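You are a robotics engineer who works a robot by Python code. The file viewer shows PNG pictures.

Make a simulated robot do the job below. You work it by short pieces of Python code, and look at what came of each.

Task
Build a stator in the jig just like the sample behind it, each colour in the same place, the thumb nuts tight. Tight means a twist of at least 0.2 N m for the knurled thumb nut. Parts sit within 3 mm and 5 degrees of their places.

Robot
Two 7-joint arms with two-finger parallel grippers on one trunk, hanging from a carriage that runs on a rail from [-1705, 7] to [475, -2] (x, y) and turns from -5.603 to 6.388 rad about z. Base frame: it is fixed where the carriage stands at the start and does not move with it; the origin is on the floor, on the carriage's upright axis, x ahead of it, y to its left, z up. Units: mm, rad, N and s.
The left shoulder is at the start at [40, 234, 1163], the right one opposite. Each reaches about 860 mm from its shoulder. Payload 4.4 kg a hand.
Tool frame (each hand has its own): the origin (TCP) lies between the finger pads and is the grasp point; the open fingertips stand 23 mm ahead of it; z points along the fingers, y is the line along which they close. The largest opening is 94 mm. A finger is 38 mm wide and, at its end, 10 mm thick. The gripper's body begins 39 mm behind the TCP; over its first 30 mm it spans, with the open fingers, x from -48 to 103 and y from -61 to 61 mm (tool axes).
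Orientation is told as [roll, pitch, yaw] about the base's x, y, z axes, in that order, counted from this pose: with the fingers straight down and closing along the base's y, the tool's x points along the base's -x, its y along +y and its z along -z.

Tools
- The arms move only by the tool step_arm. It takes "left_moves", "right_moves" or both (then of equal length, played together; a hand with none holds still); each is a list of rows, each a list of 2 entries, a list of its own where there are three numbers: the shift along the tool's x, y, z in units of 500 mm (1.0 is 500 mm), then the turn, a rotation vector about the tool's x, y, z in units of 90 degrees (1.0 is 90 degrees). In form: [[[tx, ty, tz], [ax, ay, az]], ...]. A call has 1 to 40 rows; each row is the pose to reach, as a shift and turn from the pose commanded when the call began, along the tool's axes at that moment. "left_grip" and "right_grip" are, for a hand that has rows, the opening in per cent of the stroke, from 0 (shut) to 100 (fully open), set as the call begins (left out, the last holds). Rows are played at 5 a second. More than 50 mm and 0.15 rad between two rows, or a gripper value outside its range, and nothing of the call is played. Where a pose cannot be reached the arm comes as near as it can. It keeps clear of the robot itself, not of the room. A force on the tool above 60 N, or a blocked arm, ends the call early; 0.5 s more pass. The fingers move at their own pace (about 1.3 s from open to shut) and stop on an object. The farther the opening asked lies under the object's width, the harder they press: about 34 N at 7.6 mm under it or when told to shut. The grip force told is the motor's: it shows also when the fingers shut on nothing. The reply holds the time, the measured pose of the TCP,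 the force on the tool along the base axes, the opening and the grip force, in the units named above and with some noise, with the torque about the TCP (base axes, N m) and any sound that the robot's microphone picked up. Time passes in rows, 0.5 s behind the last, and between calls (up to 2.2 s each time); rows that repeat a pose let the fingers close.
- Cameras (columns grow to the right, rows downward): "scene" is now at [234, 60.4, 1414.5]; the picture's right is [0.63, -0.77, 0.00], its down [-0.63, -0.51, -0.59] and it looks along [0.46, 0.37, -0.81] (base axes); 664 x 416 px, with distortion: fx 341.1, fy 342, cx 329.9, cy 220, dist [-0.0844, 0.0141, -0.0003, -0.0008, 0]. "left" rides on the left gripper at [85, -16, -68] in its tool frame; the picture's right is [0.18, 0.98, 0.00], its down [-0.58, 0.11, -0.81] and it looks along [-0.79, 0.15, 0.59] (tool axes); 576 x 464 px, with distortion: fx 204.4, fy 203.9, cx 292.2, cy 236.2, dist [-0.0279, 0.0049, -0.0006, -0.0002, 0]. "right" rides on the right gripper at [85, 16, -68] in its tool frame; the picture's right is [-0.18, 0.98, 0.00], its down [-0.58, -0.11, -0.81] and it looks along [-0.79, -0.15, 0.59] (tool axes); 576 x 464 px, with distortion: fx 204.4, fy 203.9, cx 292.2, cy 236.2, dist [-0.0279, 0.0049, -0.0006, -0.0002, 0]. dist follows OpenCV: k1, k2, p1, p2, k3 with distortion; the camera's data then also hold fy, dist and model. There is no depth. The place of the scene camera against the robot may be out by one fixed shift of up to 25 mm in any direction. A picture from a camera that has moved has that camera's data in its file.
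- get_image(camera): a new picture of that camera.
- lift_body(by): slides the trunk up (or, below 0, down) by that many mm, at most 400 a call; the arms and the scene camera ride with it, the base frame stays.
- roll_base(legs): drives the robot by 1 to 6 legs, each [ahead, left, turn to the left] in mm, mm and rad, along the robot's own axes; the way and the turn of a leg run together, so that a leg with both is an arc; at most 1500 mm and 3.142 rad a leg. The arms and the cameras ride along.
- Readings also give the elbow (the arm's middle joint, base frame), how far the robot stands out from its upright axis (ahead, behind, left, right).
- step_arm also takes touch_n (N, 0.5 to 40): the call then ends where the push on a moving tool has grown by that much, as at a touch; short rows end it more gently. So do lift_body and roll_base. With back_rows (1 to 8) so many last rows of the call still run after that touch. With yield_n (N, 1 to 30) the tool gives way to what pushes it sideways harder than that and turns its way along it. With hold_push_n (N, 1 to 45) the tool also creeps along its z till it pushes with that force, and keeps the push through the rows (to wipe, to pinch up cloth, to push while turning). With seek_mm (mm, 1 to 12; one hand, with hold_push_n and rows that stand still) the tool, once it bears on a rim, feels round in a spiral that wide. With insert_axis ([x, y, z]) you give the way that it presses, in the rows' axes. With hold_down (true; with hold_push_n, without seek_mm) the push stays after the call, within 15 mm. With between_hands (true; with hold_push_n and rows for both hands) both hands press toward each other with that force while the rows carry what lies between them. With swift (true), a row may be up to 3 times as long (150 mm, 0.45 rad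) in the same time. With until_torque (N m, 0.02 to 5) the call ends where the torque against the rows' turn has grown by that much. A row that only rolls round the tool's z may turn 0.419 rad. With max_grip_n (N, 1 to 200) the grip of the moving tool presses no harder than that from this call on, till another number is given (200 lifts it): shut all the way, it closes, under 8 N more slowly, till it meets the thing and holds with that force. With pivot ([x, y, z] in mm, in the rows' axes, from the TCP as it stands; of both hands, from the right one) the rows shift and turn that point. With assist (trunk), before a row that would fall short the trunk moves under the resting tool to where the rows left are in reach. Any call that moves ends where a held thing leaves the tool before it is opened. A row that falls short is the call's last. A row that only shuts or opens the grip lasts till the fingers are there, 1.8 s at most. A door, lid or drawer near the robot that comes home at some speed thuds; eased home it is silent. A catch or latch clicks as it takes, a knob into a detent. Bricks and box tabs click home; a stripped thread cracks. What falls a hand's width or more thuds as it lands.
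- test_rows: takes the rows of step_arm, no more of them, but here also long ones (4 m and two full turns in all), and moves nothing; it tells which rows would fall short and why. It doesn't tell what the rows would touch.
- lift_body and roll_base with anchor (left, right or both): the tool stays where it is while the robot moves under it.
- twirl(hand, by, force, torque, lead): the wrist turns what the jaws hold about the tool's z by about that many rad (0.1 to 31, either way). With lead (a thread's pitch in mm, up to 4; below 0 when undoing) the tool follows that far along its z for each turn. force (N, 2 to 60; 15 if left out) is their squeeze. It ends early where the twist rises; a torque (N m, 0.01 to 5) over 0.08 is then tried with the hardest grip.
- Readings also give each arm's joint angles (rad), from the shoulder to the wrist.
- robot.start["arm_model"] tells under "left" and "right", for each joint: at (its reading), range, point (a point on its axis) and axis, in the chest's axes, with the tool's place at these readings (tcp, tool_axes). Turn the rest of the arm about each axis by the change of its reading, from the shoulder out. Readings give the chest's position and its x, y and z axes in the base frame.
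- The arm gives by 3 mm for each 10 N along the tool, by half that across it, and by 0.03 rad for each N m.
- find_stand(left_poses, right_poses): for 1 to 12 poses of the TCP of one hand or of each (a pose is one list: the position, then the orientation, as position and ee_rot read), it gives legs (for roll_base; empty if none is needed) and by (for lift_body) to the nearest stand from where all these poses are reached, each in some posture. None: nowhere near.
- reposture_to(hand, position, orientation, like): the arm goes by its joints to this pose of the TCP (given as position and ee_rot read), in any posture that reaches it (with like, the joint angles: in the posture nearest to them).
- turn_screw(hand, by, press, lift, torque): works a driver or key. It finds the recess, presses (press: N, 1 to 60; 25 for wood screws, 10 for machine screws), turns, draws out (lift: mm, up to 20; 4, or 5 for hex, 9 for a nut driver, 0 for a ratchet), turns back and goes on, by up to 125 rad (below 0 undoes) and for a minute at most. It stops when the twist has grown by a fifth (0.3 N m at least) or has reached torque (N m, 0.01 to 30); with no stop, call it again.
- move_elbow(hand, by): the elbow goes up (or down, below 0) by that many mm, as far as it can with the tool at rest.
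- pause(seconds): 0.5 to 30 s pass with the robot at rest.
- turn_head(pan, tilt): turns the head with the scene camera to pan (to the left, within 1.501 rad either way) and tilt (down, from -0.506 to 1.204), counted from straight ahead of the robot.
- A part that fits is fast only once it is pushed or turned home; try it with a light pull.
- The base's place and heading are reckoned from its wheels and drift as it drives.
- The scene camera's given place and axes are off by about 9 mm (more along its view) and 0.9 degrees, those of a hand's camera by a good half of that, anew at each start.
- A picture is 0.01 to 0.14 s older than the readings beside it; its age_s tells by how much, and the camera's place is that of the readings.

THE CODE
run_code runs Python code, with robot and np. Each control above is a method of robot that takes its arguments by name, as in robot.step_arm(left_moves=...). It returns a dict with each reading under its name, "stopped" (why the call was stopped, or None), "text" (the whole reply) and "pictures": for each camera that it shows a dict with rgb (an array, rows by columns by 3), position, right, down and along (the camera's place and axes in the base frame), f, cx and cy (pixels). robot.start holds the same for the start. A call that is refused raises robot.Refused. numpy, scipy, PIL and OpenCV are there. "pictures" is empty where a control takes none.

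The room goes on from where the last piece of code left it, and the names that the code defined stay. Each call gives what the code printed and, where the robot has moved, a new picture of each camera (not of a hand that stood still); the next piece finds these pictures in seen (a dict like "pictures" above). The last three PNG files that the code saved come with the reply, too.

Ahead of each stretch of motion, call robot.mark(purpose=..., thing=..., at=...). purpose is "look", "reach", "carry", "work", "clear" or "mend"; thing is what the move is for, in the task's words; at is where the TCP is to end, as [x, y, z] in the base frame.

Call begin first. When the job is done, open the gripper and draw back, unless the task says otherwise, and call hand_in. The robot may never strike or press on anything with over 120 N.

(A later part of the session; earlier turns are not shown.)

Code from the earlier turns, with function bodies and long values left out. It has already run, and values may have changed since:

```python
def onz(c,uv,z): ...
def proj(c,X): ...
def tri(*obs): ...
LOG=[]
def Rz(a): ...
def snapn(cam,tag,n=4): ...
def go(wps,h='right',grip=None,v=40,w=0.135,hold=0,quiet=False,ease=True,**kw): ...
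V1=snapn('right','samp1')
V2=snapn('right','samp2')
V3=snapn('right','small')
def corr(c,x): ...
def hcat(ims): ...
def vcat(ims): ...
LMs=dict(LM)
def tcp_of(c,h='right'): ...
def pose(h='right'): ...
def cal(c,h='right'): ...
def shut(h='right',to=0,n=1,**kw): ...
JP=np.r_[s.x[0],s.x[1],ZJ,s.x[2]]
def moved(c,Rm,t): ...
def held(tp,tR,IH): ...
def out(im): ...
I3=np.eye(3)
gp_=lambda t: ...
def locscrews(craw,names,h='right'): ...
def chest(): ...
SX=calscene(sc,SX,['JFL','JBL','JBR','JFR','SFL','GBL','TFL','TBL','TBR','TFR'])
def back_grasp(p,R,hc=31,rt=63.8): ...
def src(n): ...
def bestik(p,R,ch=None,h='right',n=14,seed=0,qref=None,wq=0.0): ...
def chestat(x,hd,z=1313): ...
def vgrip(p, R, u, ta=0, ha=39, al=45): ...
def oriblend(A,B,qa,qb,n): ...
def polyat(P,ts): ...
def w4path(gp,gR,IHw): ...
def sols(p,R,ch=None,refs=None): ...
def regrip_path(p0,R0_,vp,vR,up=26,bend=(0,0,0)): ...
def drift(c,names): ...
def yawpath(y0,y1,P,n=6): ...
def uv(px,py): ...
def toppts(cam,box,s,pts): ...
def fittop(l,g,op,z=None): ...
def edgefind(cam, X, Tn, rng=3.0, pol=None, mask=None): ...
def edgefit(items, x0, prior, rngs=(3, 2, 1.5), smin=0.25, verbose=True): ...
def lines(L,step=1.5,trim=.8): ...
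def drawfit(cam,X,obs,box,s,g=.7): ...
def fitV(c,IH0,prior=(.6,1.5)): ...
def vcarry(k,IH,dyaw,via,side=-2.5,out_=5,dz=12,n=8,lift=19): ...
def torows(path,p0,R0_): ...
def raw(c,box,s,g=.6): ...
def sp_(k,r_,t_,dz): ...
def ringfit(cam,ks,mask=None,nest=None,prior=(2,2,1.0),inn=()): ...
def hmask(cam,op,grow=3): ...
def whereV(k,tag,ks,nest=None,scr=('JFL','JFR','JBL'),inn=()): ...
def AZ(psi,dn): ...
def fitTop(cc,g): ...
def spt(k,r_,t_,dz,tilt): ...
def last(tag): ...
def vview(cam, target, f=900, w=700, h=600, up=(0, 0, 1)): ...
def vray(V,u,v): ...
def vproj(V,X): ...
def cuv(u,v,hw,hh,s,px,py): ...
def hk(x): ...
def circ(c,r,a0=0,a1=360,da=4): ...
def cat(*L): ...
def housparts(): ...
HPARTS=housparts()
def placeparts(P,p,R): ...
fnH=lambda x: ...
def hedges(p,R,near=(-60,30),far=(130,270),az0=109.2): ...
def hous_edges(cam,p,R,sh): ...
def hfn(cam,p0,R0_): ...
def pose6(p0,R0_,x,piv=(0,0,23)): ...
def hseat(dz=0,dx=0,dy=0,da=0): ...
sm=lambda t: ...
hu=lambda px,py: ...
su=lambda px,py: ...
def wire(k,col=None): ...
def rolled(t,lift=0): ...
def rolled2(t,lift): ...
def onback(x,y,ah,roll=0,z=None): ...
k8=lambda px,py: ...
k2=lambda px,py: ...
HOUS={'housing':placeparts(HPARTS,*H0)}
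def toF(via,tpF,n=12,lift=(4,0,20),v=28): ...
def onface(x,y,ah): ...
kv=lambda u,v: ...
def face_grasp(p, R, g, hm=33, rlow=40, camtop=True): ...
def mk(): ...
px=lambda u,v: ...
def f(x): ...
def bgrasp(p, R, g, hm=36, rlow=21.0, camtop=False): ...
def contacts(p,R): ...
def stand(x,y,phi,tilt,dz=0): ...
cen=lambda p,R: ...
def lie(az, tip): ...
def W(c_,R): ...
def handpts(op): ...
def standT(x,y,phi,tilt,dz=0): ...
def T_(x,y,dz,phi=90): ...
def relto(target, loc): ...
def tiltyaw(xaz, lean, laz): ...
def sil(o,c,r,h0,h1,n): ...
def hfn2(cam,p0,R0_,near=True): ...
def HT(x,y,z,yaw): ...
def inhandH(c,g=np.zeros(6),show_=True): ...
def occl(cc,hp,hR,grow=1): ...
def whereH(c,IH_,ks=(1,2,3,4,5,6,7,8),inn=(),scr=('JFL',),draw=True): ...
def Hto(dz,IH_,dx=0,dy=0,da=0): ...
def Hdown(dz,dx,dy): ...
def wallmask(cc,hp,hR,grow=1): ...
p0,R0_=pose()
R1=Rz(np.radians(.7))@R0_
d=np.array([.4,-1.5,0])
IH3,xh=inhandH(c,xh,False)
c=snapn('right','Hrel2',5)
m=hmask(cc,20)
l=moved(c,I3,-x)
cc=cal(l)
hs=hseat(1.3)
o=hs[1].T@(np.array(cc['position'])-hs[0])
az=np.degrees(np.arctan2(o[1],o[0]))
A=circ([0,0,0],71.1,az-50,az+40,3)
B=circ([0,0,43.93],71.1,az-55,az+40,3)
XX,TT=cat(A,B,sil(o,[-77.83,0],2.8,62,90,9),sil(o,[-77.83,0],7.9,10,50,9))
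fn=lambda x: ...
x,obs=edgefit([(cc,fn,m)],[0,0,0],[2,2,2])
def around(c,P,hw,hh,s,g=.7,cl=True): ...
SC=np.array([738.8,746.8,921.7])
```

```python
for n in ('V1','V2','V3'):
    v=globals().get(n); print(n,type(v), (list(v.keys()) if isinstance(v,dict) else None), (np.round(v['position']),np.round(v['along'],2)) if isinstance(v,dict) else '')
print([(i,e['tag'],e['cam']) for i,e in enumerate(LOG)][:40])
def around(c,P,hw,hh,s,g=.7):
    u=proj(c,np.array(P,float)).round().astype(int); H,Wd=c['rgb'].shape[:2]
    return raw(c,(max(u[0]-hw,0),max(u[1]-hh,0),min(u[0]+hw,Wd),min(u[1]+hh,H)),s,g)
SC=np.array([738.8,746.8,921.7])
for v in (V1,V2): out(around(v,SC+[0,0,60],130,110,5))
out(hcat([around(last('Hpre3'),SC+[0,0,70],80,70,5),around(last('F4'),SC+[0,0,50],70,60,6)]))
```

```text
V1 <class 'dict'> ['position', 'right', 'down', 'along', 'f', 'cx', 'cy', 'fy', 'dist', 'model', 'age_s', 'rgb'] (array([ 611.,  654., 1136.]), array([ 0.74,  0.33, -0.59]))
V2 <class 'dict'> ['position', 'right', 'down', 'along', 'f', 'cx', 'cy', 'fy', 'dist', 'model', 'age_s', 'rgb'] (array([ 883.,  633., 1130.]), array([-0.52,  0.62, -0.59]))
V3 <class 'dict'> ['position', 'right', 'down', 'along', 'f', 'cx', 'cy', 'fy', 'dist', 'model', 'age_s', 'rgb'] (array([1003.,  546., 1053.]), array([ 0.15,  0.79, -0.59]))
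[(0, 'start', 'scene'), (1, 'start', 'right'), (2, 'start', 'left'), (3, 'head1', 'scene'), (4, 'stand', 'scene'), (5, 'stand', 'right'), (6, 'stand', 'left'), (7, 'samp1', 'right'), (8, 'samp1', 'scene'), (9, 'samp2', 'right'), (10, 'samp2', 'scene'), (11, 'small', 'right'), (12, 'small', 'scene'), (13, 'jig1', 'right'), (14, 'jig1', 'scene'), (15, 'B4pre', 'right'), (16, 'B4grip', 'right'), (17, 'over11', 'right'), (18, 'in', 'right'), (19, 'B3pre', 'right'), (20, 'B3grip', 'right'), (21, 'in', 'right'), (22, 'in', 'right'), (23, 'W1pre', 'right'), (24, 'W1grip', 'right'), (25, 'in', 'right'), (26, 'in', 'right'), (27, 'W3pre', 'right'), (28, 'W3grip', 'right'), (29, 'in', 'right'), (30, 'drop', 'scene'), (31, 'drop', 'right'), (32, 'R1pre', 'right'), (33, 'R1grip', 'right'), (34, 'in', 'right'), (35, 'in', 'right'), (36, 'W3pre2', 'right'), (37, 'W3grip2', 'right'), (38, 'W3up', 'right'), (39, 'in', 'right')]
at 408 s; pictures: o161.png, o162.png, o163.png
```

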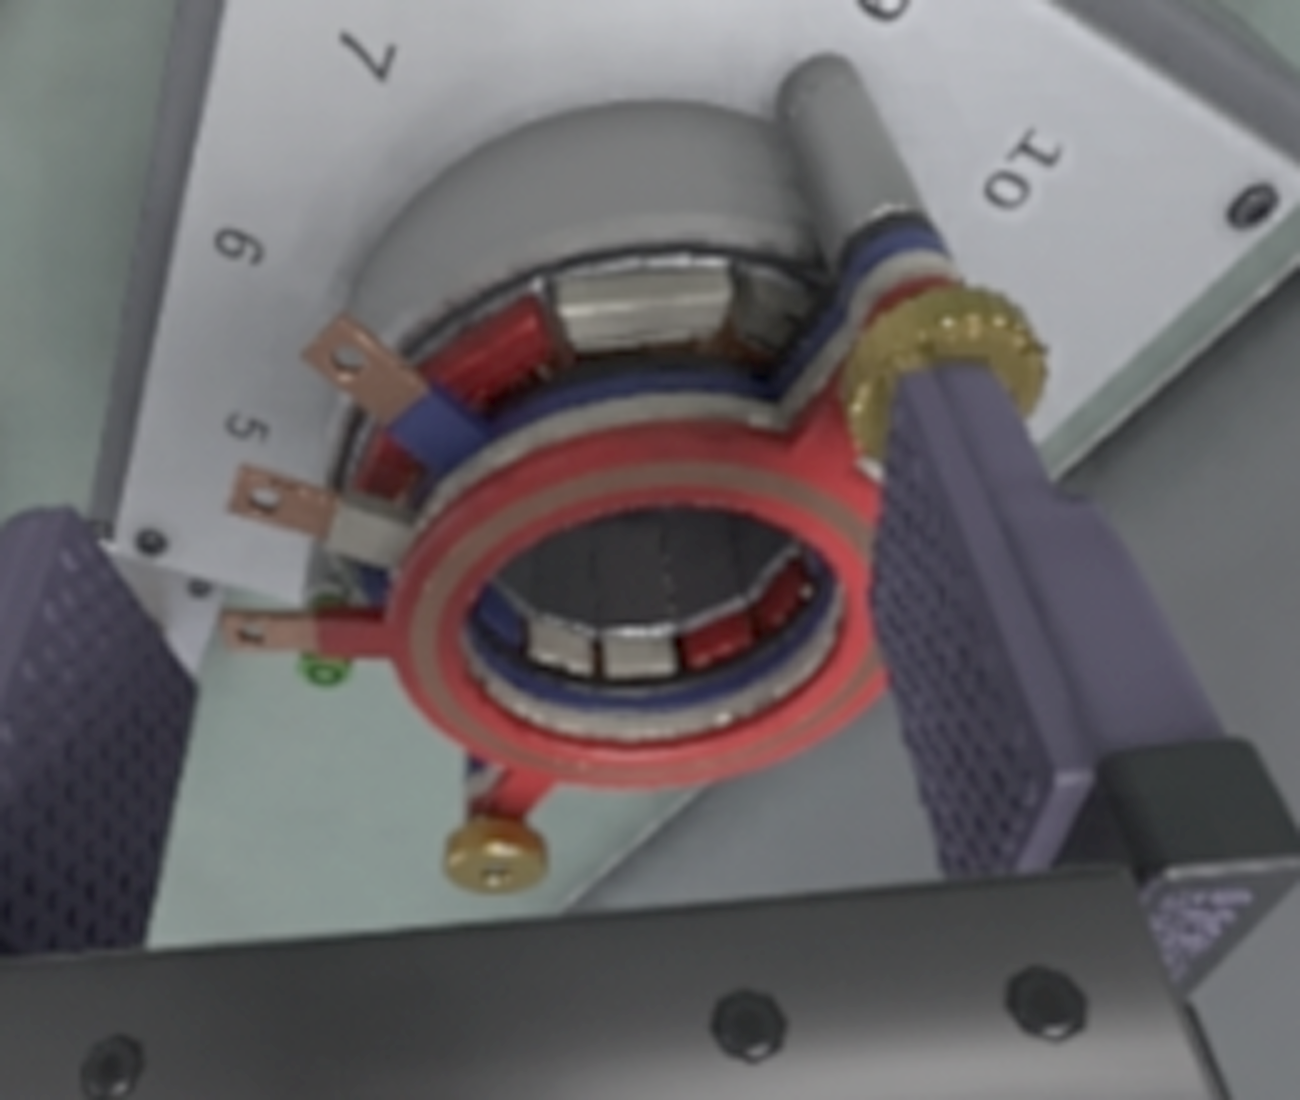

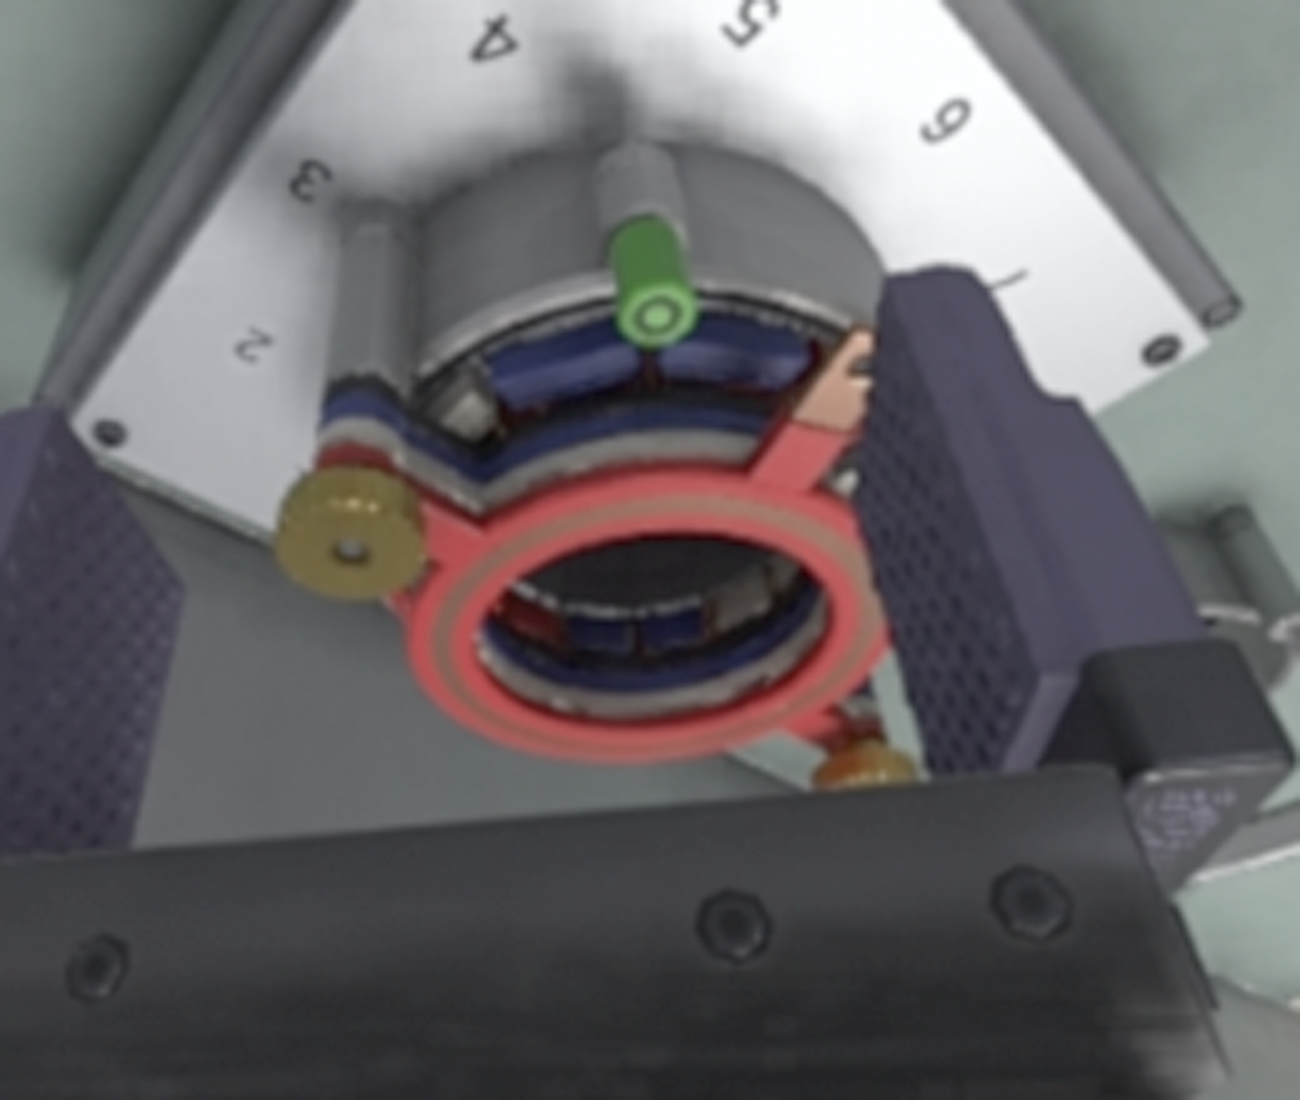

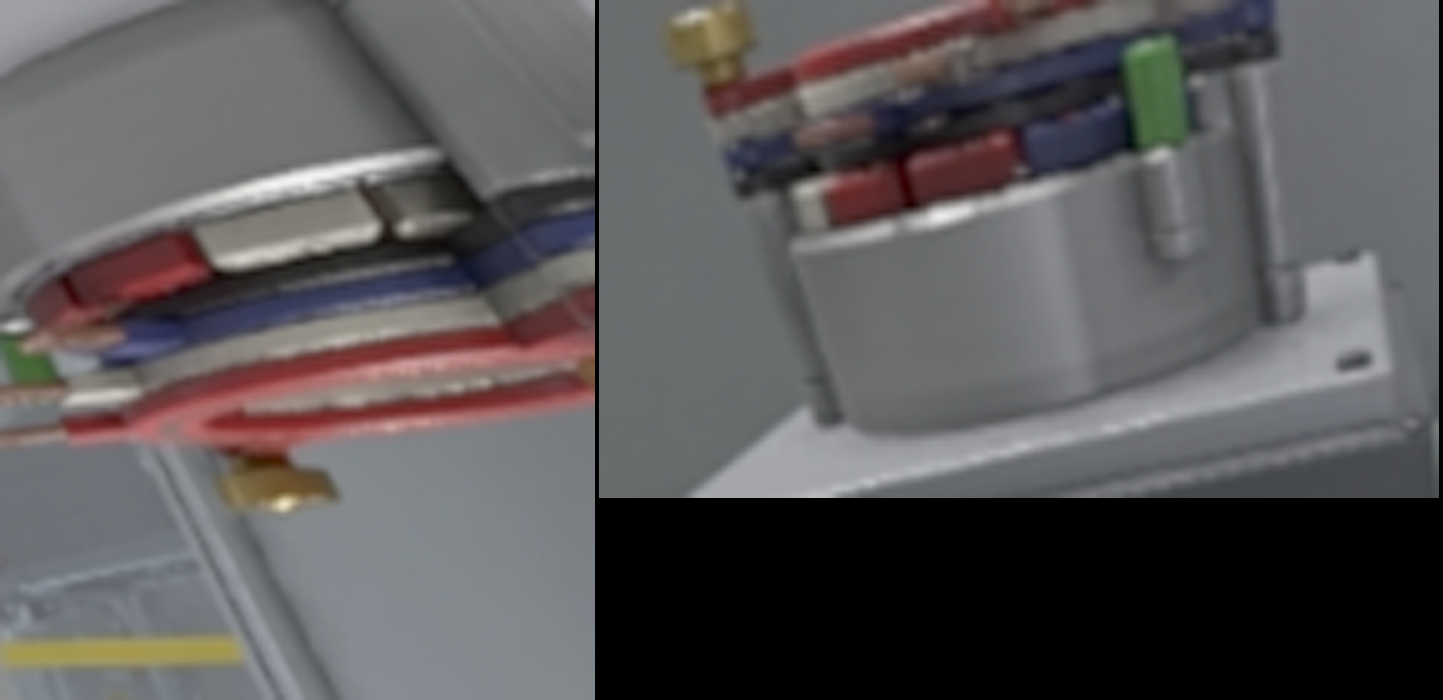

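```python
out(hcat([raw(last('pre2R12'),(365,15,576,285),3,.7),raw(last('F4'),(370,135,576,300),4,.7)]))
out(hcat([raw(last('r315'),(400,80,510,270),5,.6),raw(last('s12all2'),(520,160,664,330),5,.7) ,raw(gp_('stand') if False else LOG[4]['pic'],(464,180,664,380),4,.7)]))
print([(i,e['tag']) for i,e in enumerate(LOG) if e['cam']=='right' and 40<i<106])
```

```text
[(41, 'low'), (43, 'low'), (44, 'R2pre'), (45, 'R2grip'), (46, 'in'), (47, 'in'), (48, 'R3pre'), (49, 'R3at'), (50, 'R3grip'), (51, 'in'), (52, 'in'), (53, 'R4pre'), (54, 'R4grip'), (55, 'in'), (56, 'in'), (57, 'B1pre'), (58, 'B1grip'), (59, 'in'), (60, 'in'), (61, 'W4pre'), (62, 'W4grip'), (63, 'in'), (64, 'drop2'), (67, 'r166'), (68, 'W4pre2'), (69, 'W4grip2'), (70, 'W4up'), (71, 'F1'), (73, 'F1down'), (74, 'W4pre'), (75, 'W4grip'), (76, 'in'), (77, 'in'), (78, 'preturn'), (80, 'postturn'), (82, 'W2pre'), (83, 'W2grip'), (84, 'F2'), (85, 'drop3'), (87, 'W2pre3'), (88, 'W2up'), (89, 'F2'), (90, 'W2v'), (91, 'W2vg'), (92, 'pre3'), (93, 'in3'), (94, 'in3b'), (95, 'rel3'), (96, 'B2pre'), (98, 'B2grip'), (99, 'B2up'), (100, 'F3'), (101, 'B2v'), (102, 'B2v2'), (103, 'B2vg'), (104, 'pre4'), (105, 'pre4b')]
at 408 s; pictures: o164.png
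```

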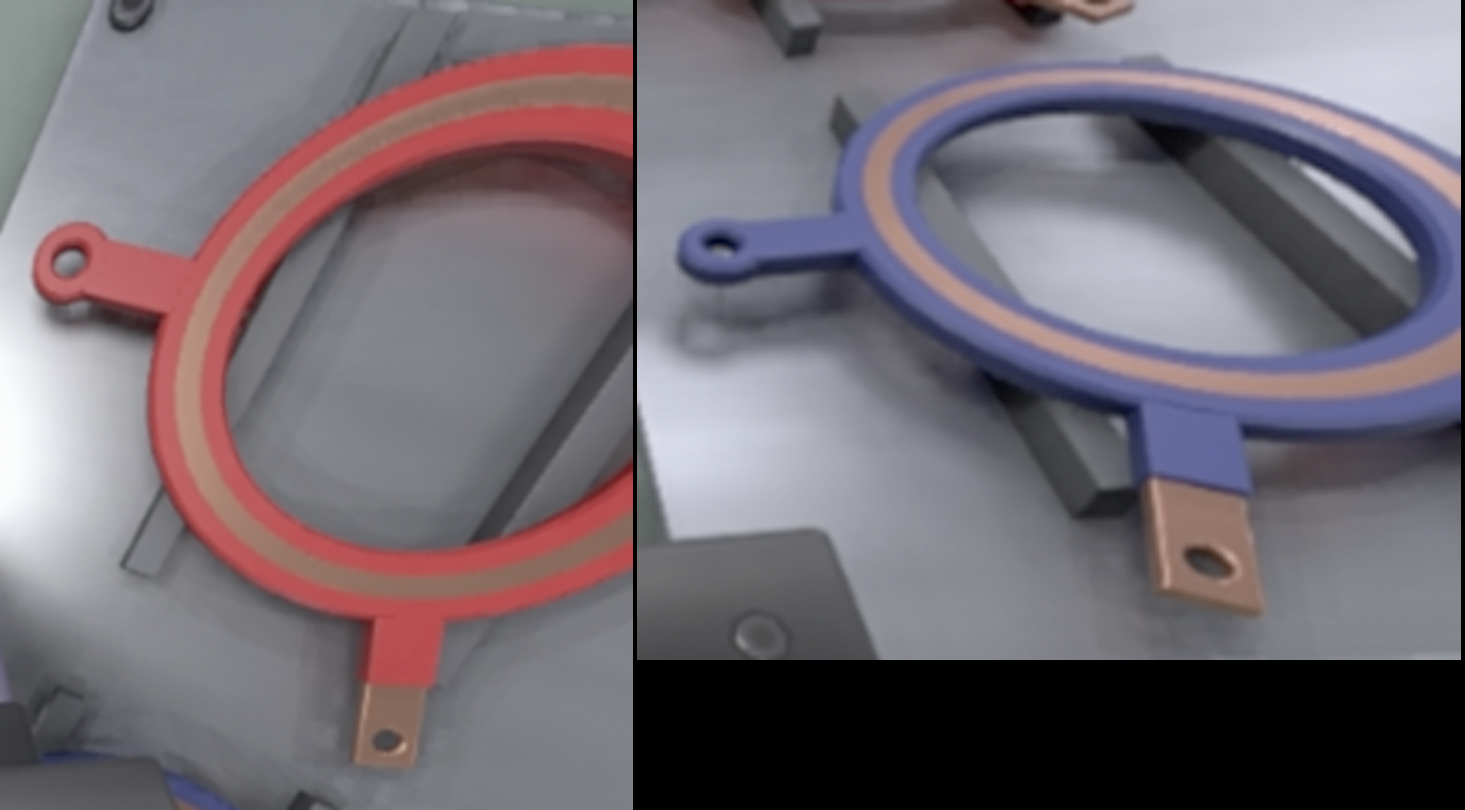

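```python
def pick(c,box,s,u,v): return np.array([(u+.5)/s+box[0]-.5,(v+.5)/s+box[1]-.5])
A=cal(locscrews(last('pre2R12'),['JBL','JBR','GBL'])); B=cal(locscrews(last('r315'),['JBR','GBL'])); C=cal(locscrews(last('dnR12'),['JBL','GBL'])); D=cal(locscrews(last('F5'),['JFL','JBR'])); E=cal(locscrews(last('F4'),['JFL','JBR']))
out(hcat([raw(B,(290,95,415,220),7,.7),raw(C,(380,160,576,415),3.5,.7)]))
out(hcat([raw(D,(335,70,576,230),5,.7),raw(last('r315'),(400,80,510,270),4,.6)]))
out(hcat([raw(last('s12all2'),(520,140,664,330),5,.7) ,raw(LOG[4]['pic'],(464,180,664,380),4,.7)]))
```

```text
screws shift [-1.13  0.44  1.03] [-0.03  0.5   0.27 -0.12 -0.13 -0.18]
screws shift [ 0.74 -0.83  0.84] [ 0.07 -0.06 -0.15 -0.01]
screws shift [ 0.2   0.58 -0.26] [-0.06  0.28  0.02 -0.19]
screws shift [-0.45  0.84 -0.06] [-0.1  -0.04  0.2   0.13]
screws shift [-0.57  0.63  1.19] [ 0.09  0.15 -0.05 -0.09]
at 408 s; pictures: o166.png, o167.png, o168.png
```

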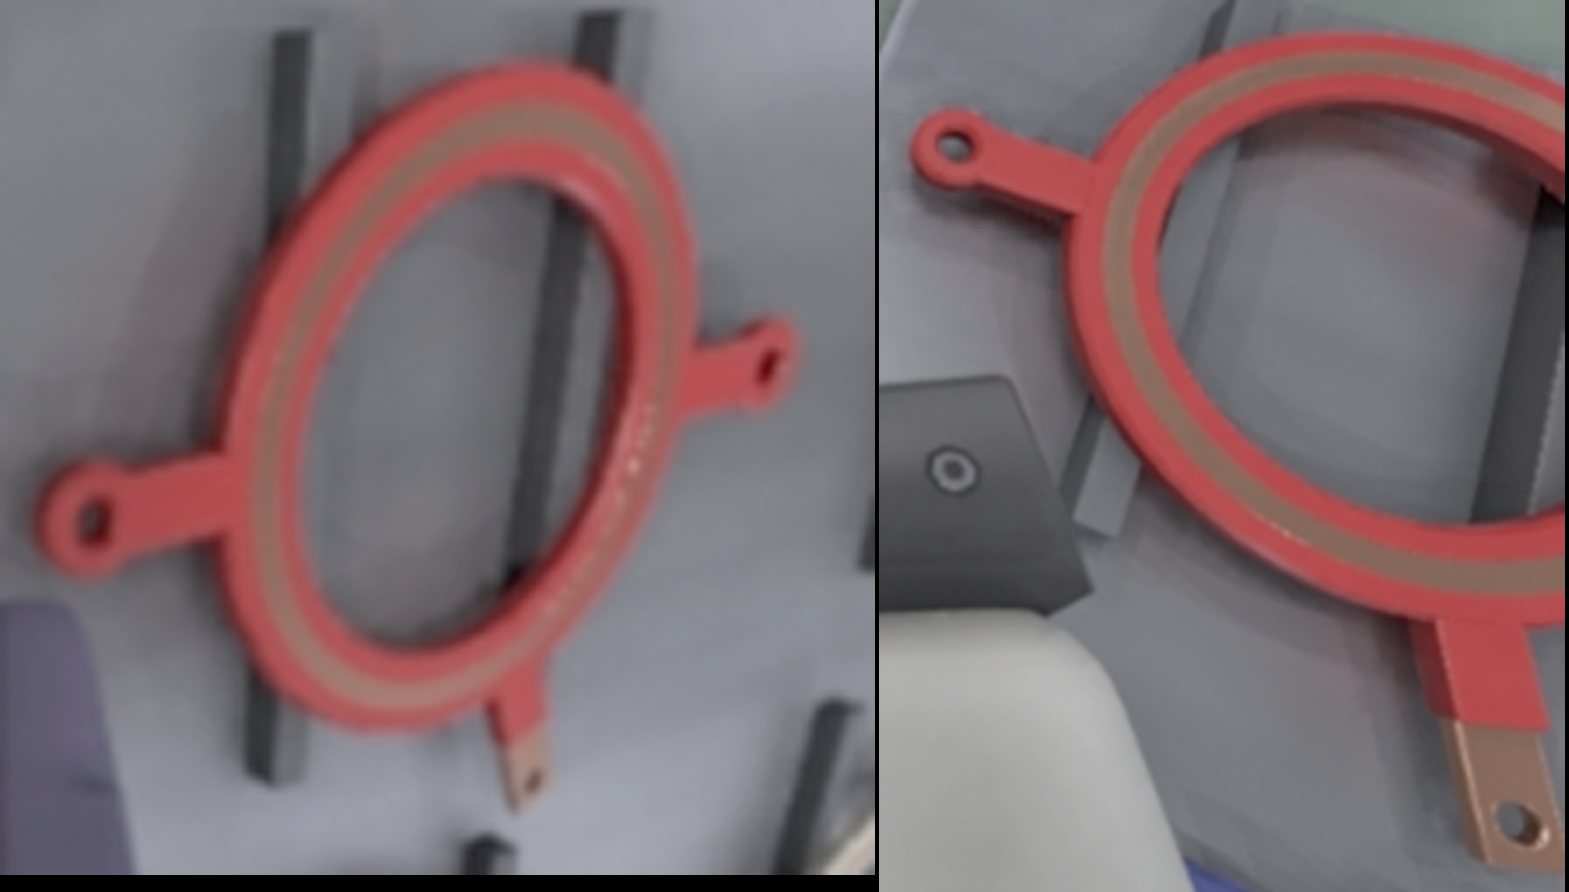

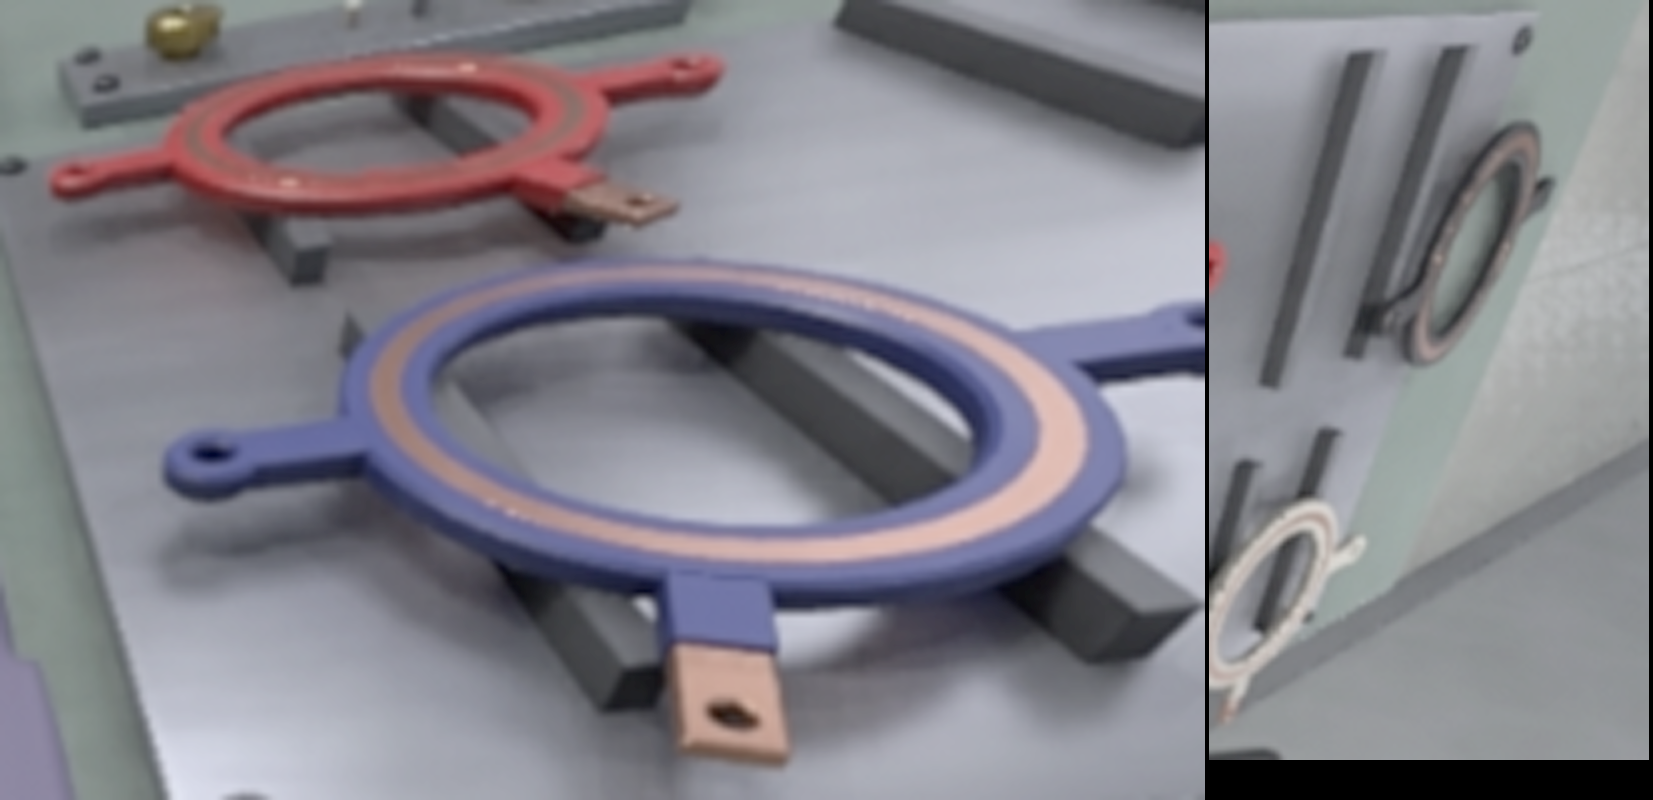

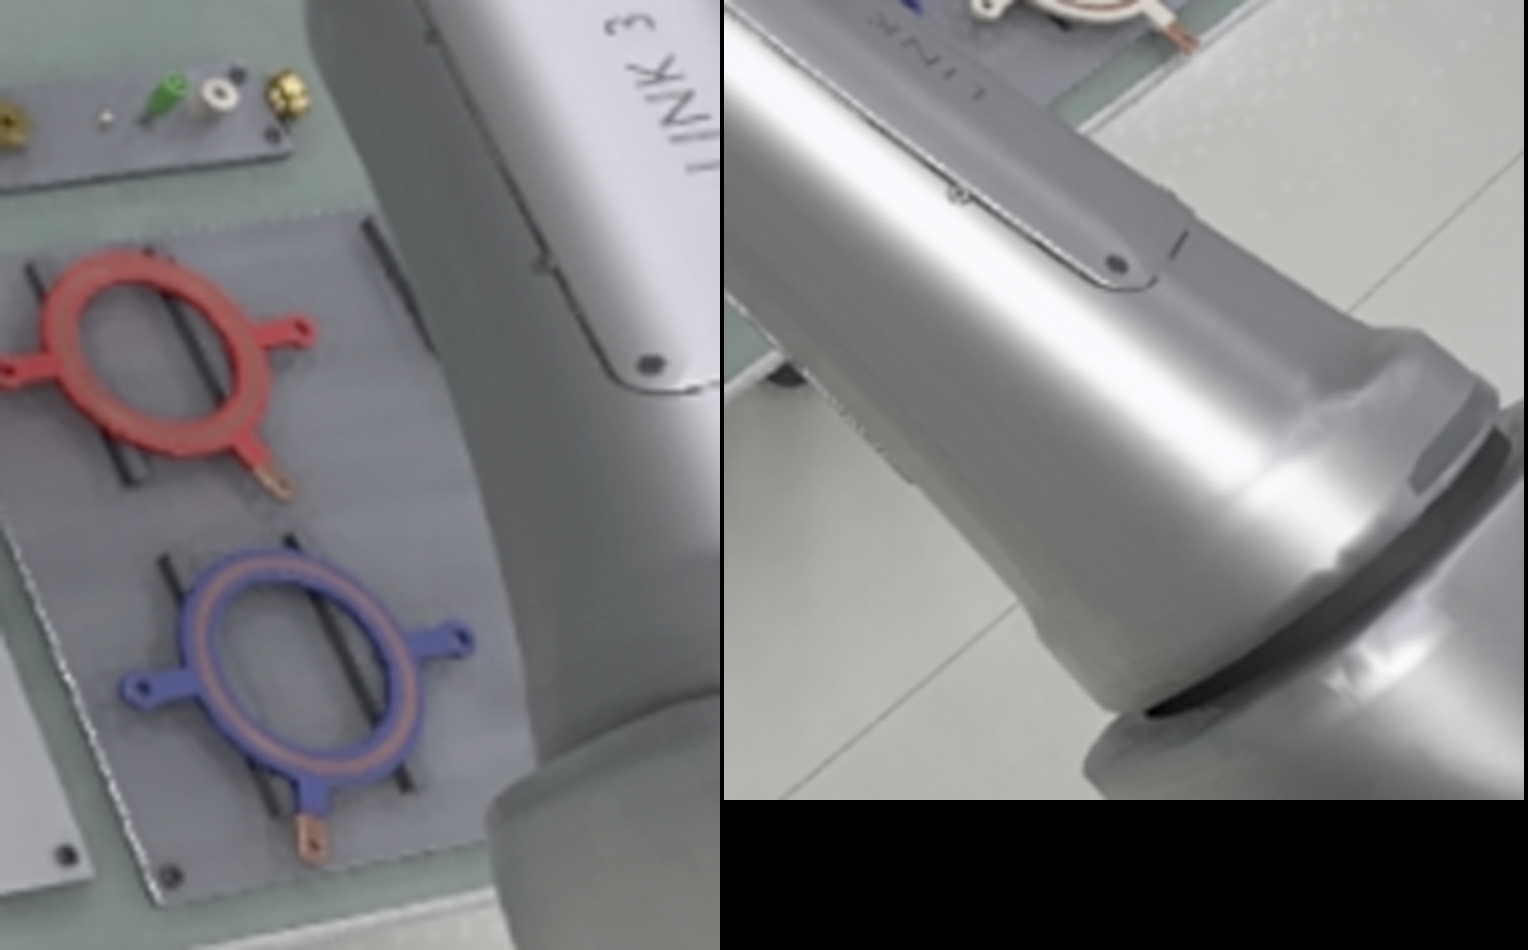

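```python
eL=tri((B,pick(B,(290,95),7,96,520)),(C,pick(C,(380,160),3.5,956-879,146)),(D,pick(D,(335,70),5,74,175)),(A,pick(A,(365,15),3,70,261)))
eR=tri((B,pick(B,(290,95),7,770,365)),(D,pick(D,(335,70),5,686,66))); print(eL,eR,np.linalg.norm(eL[0]-eR[0]))
zt=eL[0][2]
cR=(eL[0]+eR[0])/2
for nm,uv in (('stripe out',(1105-879,270)),('stripe in',(1132-879,270)),('Ro',(1068-879,270)),('Ri',(1158-879,270)),('tab hole',(1520-879,822)),('tab root',(1495-879,722)),('tabend',(1530-879,868))):
    P=onz(C,pick(C,(380,160),3.5,*uv),zt); print(nm,np.linalg.norm((P-cR)[:2]).round(1),np.degrees(np.arctan2(*(P-cR)[1::-1])).round(1))
bL=onz(D,pick(D,(335,70),5,213,452),zt); bR=onz(D,pick(D,(335,70),5,1200,318),zt); print(bL,bR,np.linalg.norm(bL-bR))
```

```text
(array([894.07, 511.64, 869.92]), [array([-0.8,  0.3]), array([-0.4, -0.3]), array([ 0.9, -0.3]), array([-0.1, -0.6])]) (array([1050.28,  511.35,  870.74]), [array([-0.1, -0. ]), array([ 0.1, -0.1])]) 156.2084985959306
stripe out 47.6 -162.2
stripe in 43.0 -162.8
Ro 54.0 -161.5
Ri 38.5 -163.5
tab hole 81.1 -68.2
tab root 67.9 -68.3
tabend 86.9 -68.3
[893.28 358.22 869.92] [1049.47  357.9   869.92] 156.18416793676357
at 408 s; pictures: none, as the robot has not moved
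```

```python
def box_of(c,P,hw,hh):
    u=proj(c,np.array(P,float)).round().astype(int); return (max(u[0]-hw,0),max(u[1]-hh,0))
b1=box_of(V1,SC+[0,0,60],130,110); b2=box_of(V2,SC+[0,0,60],130,110); c1,c2=cal(V1),cal(V2)
for nm,uv,h in (('blue',(345,360),67),('white',(265,497),73),('red',(248,632),79)):
    P=onz(c1,pick(c1,b1,5,*uv),SC[2]+h); print(nm,np.linalg.norm((P-SC)[:2]).round(1),np.degrees(np.arctan2(*(P-SC)[1::-1])).round(1))
print('nut3 top',tri((c1,pick(c1,b1,5,497,872)),(c2,pick(c2,b2,5,350,548)))[0]-SC)
print('sensor top',tri((c1,pick(c1,b1,5,326,672)),(c2,pick(c2,b2,5,657,316)))[0]-SC)
cB=(bL+bR)/2; P=onz(D,pick(D,(335,70),5,733,714),zt-2); print('loose blue',np.linalg.norm((P-cB)[:2]),np.degrees(np.arctan2(*(P-cB)[1::-1])))
# white and black, from pictures that show them
for i in (5,11,13,71,78,80,89,100,101,102,104):
    c_=LOG[i]['pic']
    if LOG[i]['cam']!='right': continue
    for nm,P in (('white',(1160,355,870)),('black',(1270,480,860))):
        u=proj(cal(c_),np.array(P,float)); d=np.array(P)-c_['position']
        if d@np.array(c_['along'])>0 and 20<u[0]<556 and 10<u[1]<330: print(i,LOG[i]['tag'],nm,u.round(),np.linalg.norm(d).round())
for i,e in enumerate(LOG):
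    if e['cam']=='scene':
        u=proj(e['pic'],np.array([1290,480,860.]))
        if 20<u[0]<640 and 10<u[1]<400: print(i,e['tag'],u.round())
```

```text
blue 80.9 -111.4
white 80.9 -89.9
red 82.3 -67.4
nut3 top [78.14 -0.01 95.85]
sensor top [ 53.68 -53.98  66.74]
loose blue 81.31001034716675 -112.16137569251951
0 start [434.  52.]
4 stand [533. 108.]
8 samp1 [534. 108.]
10 samp2 [533. 109.]
12 small [533. 108.]
14 jig1 [534. 108.]
30 drop [533. 109.]
42 chk [519. 130.]
65 drop2 [519. 130.]
66 s166 [519. 130.]
72 sF1 [519. 130.]
79 spreturn [519. 130.]
at 408 s; pictures: none, as the robot has not moved
```

```python
ims=[LOG[i]['pic'] for i in (42,65,66,72,79)]
c_=dict(ims[2]); out(raw(c_,(400,60,600,290),6,.6)); SCold=corr(c_,SX)
out(raw(V3,(150,100,576,330),4,.7))
```

```text
at 408 s; pictures: o169.png, o170.png
```

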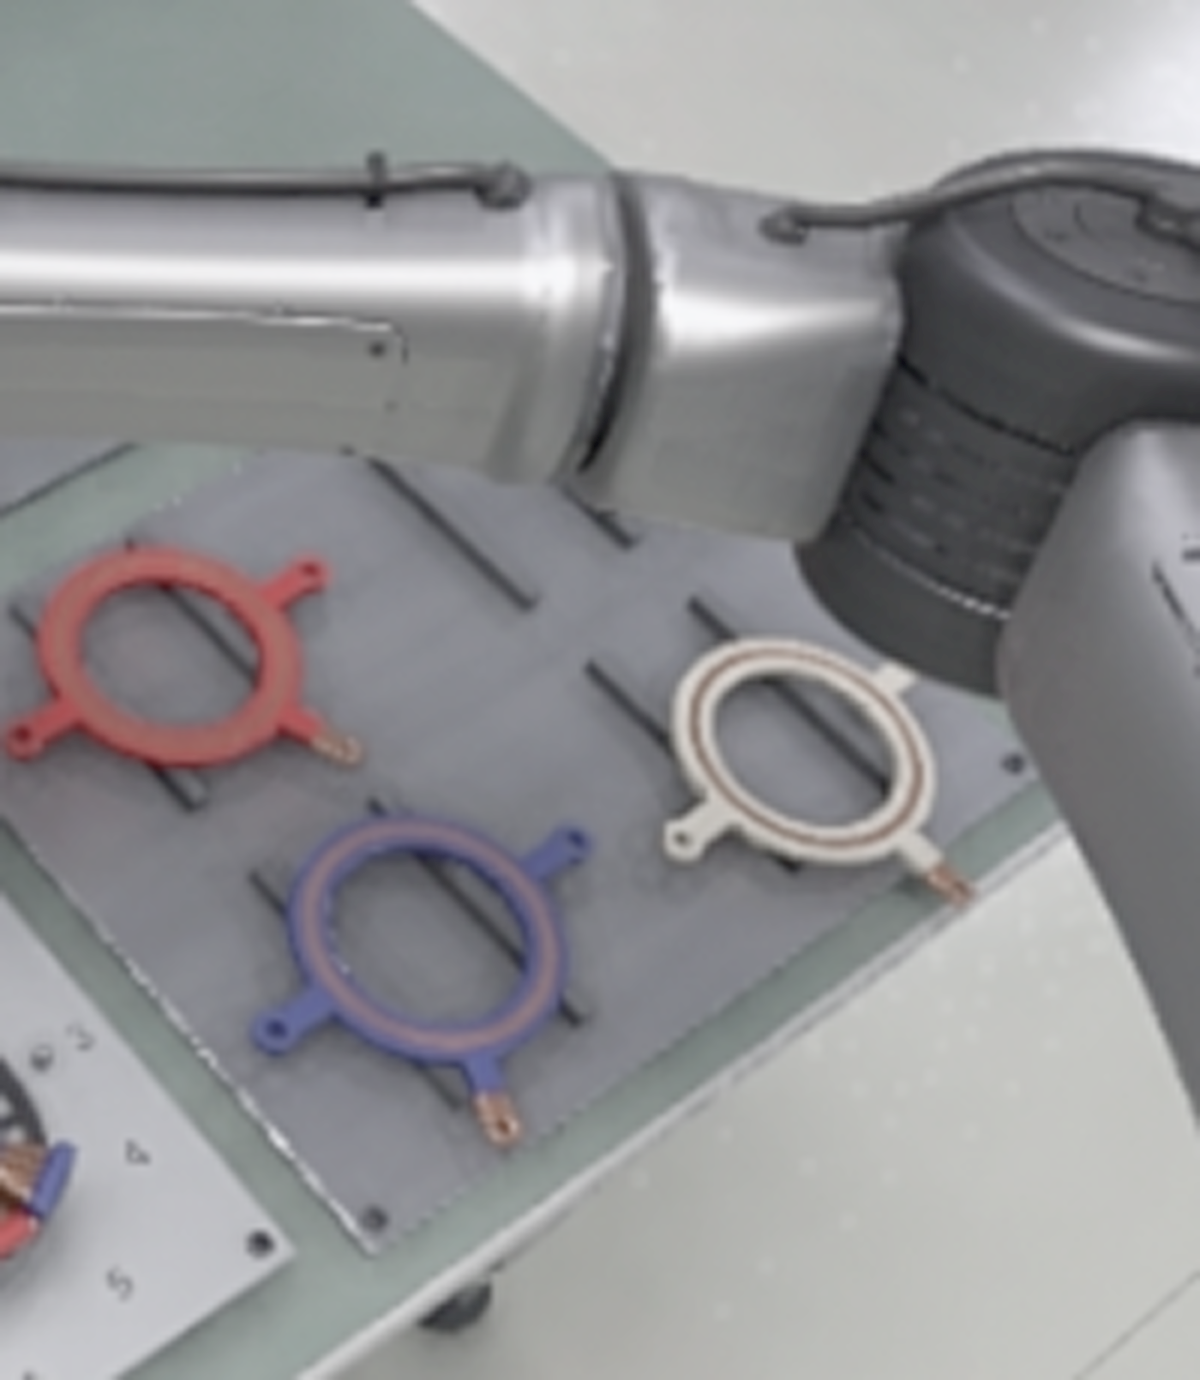

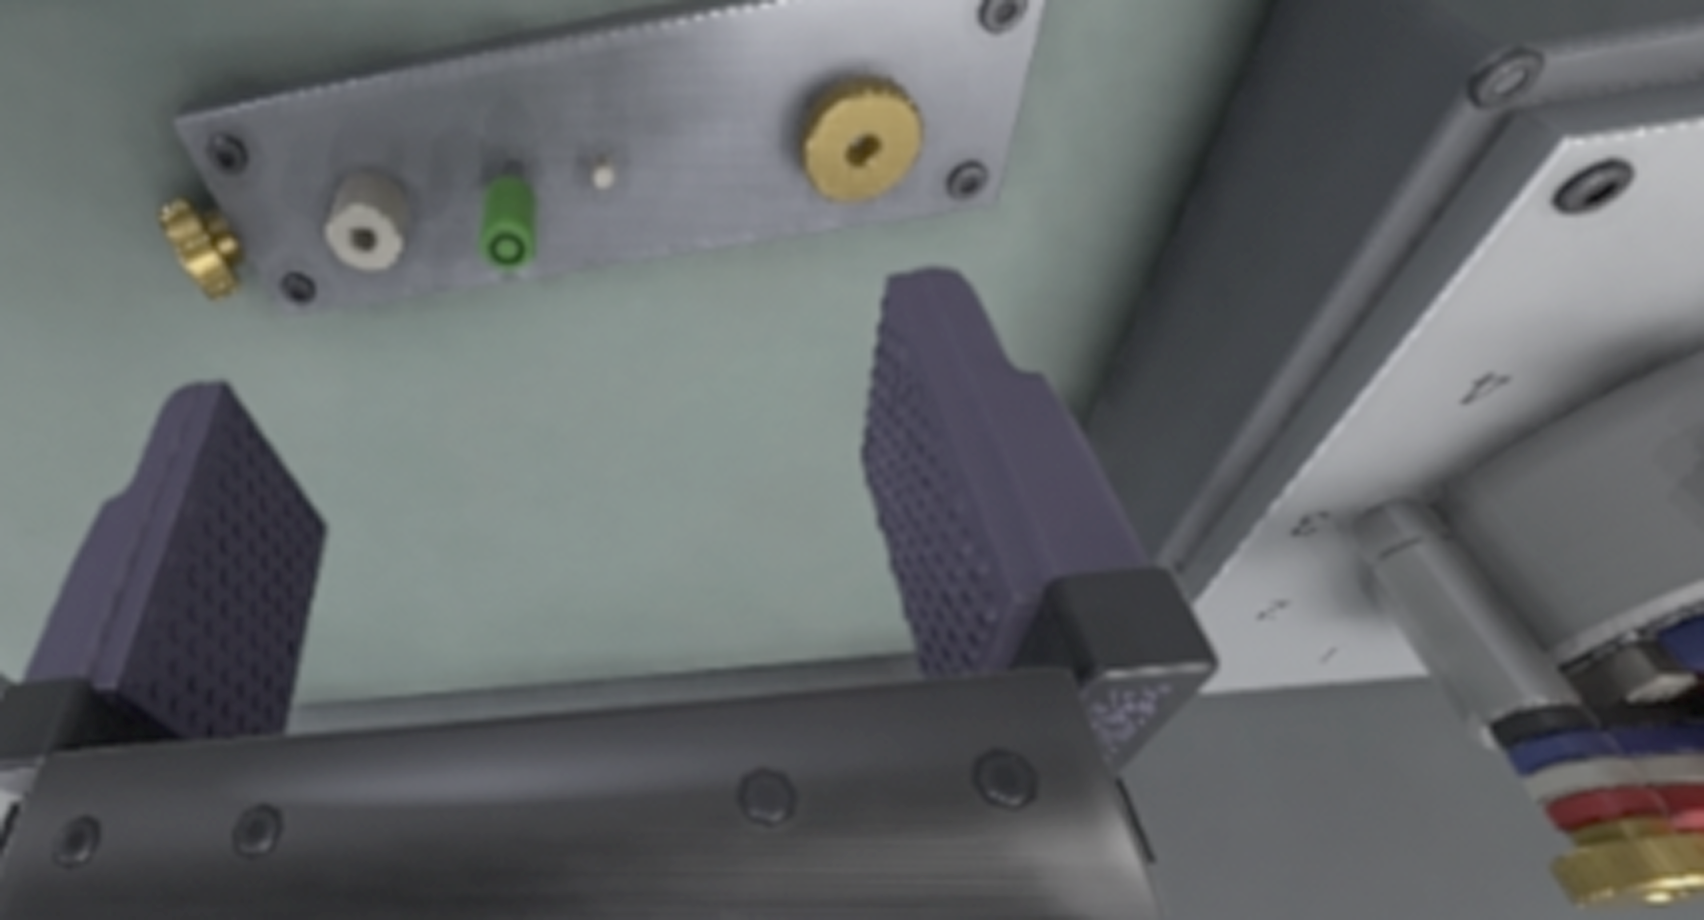

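```python
ims=[]
for i in (4,8,10,14,30,42,72,79):
    c_=LOG[i]['pic']; u=proj(c_,np.array([1265,480,860.])).round().astype(int); ims.append(raw(c_,(u[0]-48,u[1]-40,u[0]+48,u[1]+40),5,.6))
out(vcat([hcat(ims[:4]),hcat(ims[4:])]))
```

```text
at 408 s; pictures: o171.png
```

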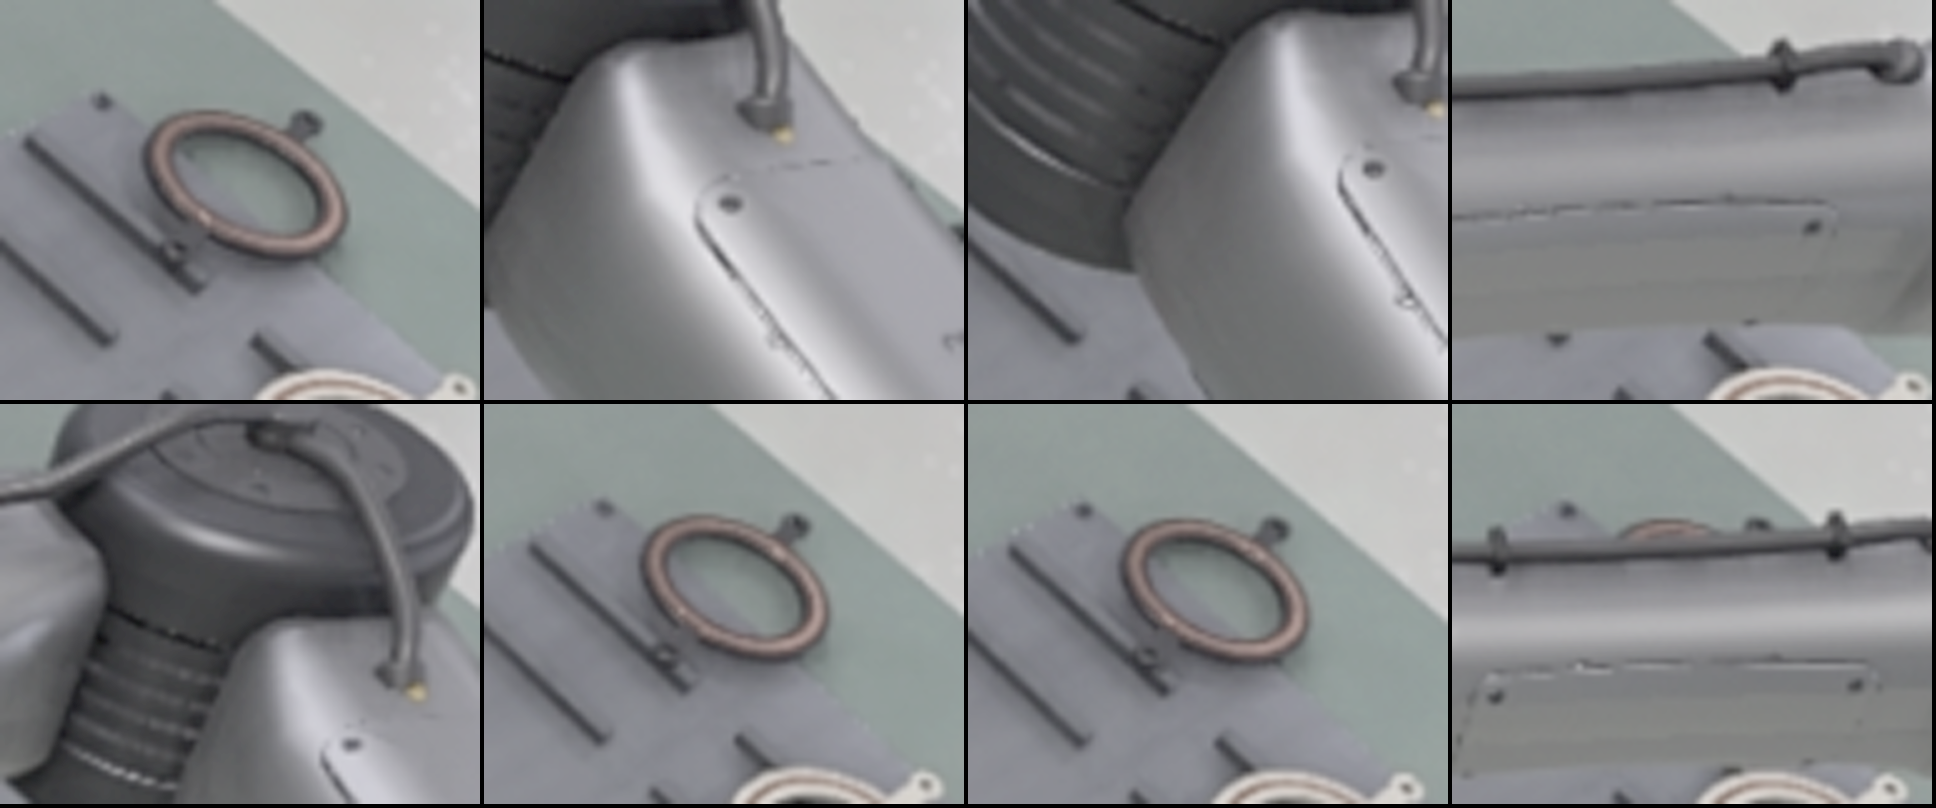

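```python
c_=LOG[72]['pic']; sc_=corr(c_,SX); u=proj(c_,np.array([1265,480,860.])).round().astype(int); bx=(u[0]-48,u[1]-40)
g_=pick(c_,bx,5,1083-968,510-404); dxy=LMs['GBR']-onz(sc_,g_,855.5); print('offset',dxy)
kL=onz(sc_,pick(c_,bx,5,1148-968,655-404),871)+dxy; kR=onz(sc_,pick(c_,bx,5,1276-968,527-404),856.5)+dxy; print(kL,kR,np.linalg.norm(kL-kR))
print(tri((B,pick(B,(400,80),4,1388-1209,318)),(sc_,pick(c_,bx,5,1148-968,655-404))))
cK=(kL+kR)/2; print('black centre',cK,np.degrees(np.arctan2(*(kR-kL)[1::-1])))
s66=corr(LOG[66]['pic'],SX); wL=onz(s66,pick(s66,(400,60),6,683,838),870.3); print('white left ear',wL, onz(s66,pick(s66,(400,60),6,275,1028),870.3))
cp,hd=chest(); print(cp,hd)
for hdd in (113,100,90):
  for cz in (1310,1200,1120):
    o=[]
    for P in ((1225,470,890),(1265,440,885),(1120,645,890),(737,397,990),(660,397,975)):
        e,m,q=bestik(np.array(P,float),tiltyaw(200,0,0),(np.array([470,-2,cz]),np.radians(hdd)),n=3); o.append((round(e),round(m,2),round(q[3],2)))
    print(hdd,cz,o)
```

```text
offset [ 0.41 -0.44 -0.03]
[1188.13  469.39  870.97] [1337.07  501.31  856.47] 153.00630128453125
(array([1189.73,  470.78,  869.47]), [array([-0.3,  0.1]), array([ 0. , -0.2])])
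black centre [1262.6   485.35  863.72] 12.0953597051503
white left ear [1086.58  330.63  870.3 ] [892.85 357.28 870.3 ]
[ 471.9   -1.5 1311. ] 1.9755568071115652
113 1310 [(0, np.float64(0.26), np.float64(0.29)), (17, np.float64(0.15), np.float64(0.18)), (27, np.float64(0.15), np.float64(0.18)), (0, np.float64(0.13), np.float64(2.38)), (0, np.float64(0.13), np.float64(2.38))]
113 1200 [(0, np.float64(0.6), np.float64(0.8)), (0, np.float64(0.3), np.float64(0.57)), (0, np.float64(0.23), np.float64(0.27)), (0, np.float64(0.01), np.float64(2.5)), (1, np.float64(0.0), np.float64(2.51))]
113 1120 [(0, np.float64(0.6), np.float64(0.91)), (0, np.float64(0.34), np.float64(0.73)), (0, np.float64(0.53), np.float64(0.56)), (0, np.float64(0.0), np.float64(2.51)), (7, np.float64(0.0), np.float64(2.51))]
100 1310 [(5, np.float64(0.15), np.float64(0.18)), (20, np.float64(0.15), np.float64(0.18)), (46, np.float64(0.14), np.float64(0.18)), (0, np.float64(0.26), np.float64(2.26)), (0, np.float64(0.27), np.float64(2.24))]
100 1200 [(0, np.float64(0.61), np.float64(0.73)), (0, np.float64(0.47), np.float64(0.51)), (19, np.float64(0.15), np.float64(0.18)), (0, np.float64(0.15), np.float64(2.37)), (0, np.float64(0.15), np.float64(2.36))]
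100 1120 [(0, np.float64(0.6), np.float64(0.85)), (0, np.float64(0.23), np.float64(0.69)), (9, np.float64(0.15), np.float64(0.18)), (0, np.float64(0.14), np.float64(2.37)), (0, np.float64(0.13), np.float64(2.38))]
90 1310 [(19, np.float64(0.15), np.float64(0.18)), (32, np.float64(0.14), np.float64(0.18)), (69, np.float64(0.14), np.float64(0.18)), (0, np.float64(0.37), np.float64(2.14)), (0, np.float64(0.4), np.float64(2.11))]
90 1200 [(0, np.float64(0.49), np.float64(0.52)), (3, np.float64(0.15), np.float64(0.19)), (42, np.float64(0.14), np.float64(0.18)), (0, np.float64(0.27), np.float64(2.24)), (0, np.float64(0.28), np.float64(2.23))]
90 1120 [(0, np.float64(0.5), np.float64(0.69)), (0, np.float64(0.47), np.float64(0.5)), (32, np.float64(0.15), np.float64(0.18)), (0, np.float64(0.27), np.float64(2.25)), (0, np.float64(0.27), np.float64(2.25))]
at 408 s; pictures: none, as the robot has not moved
```

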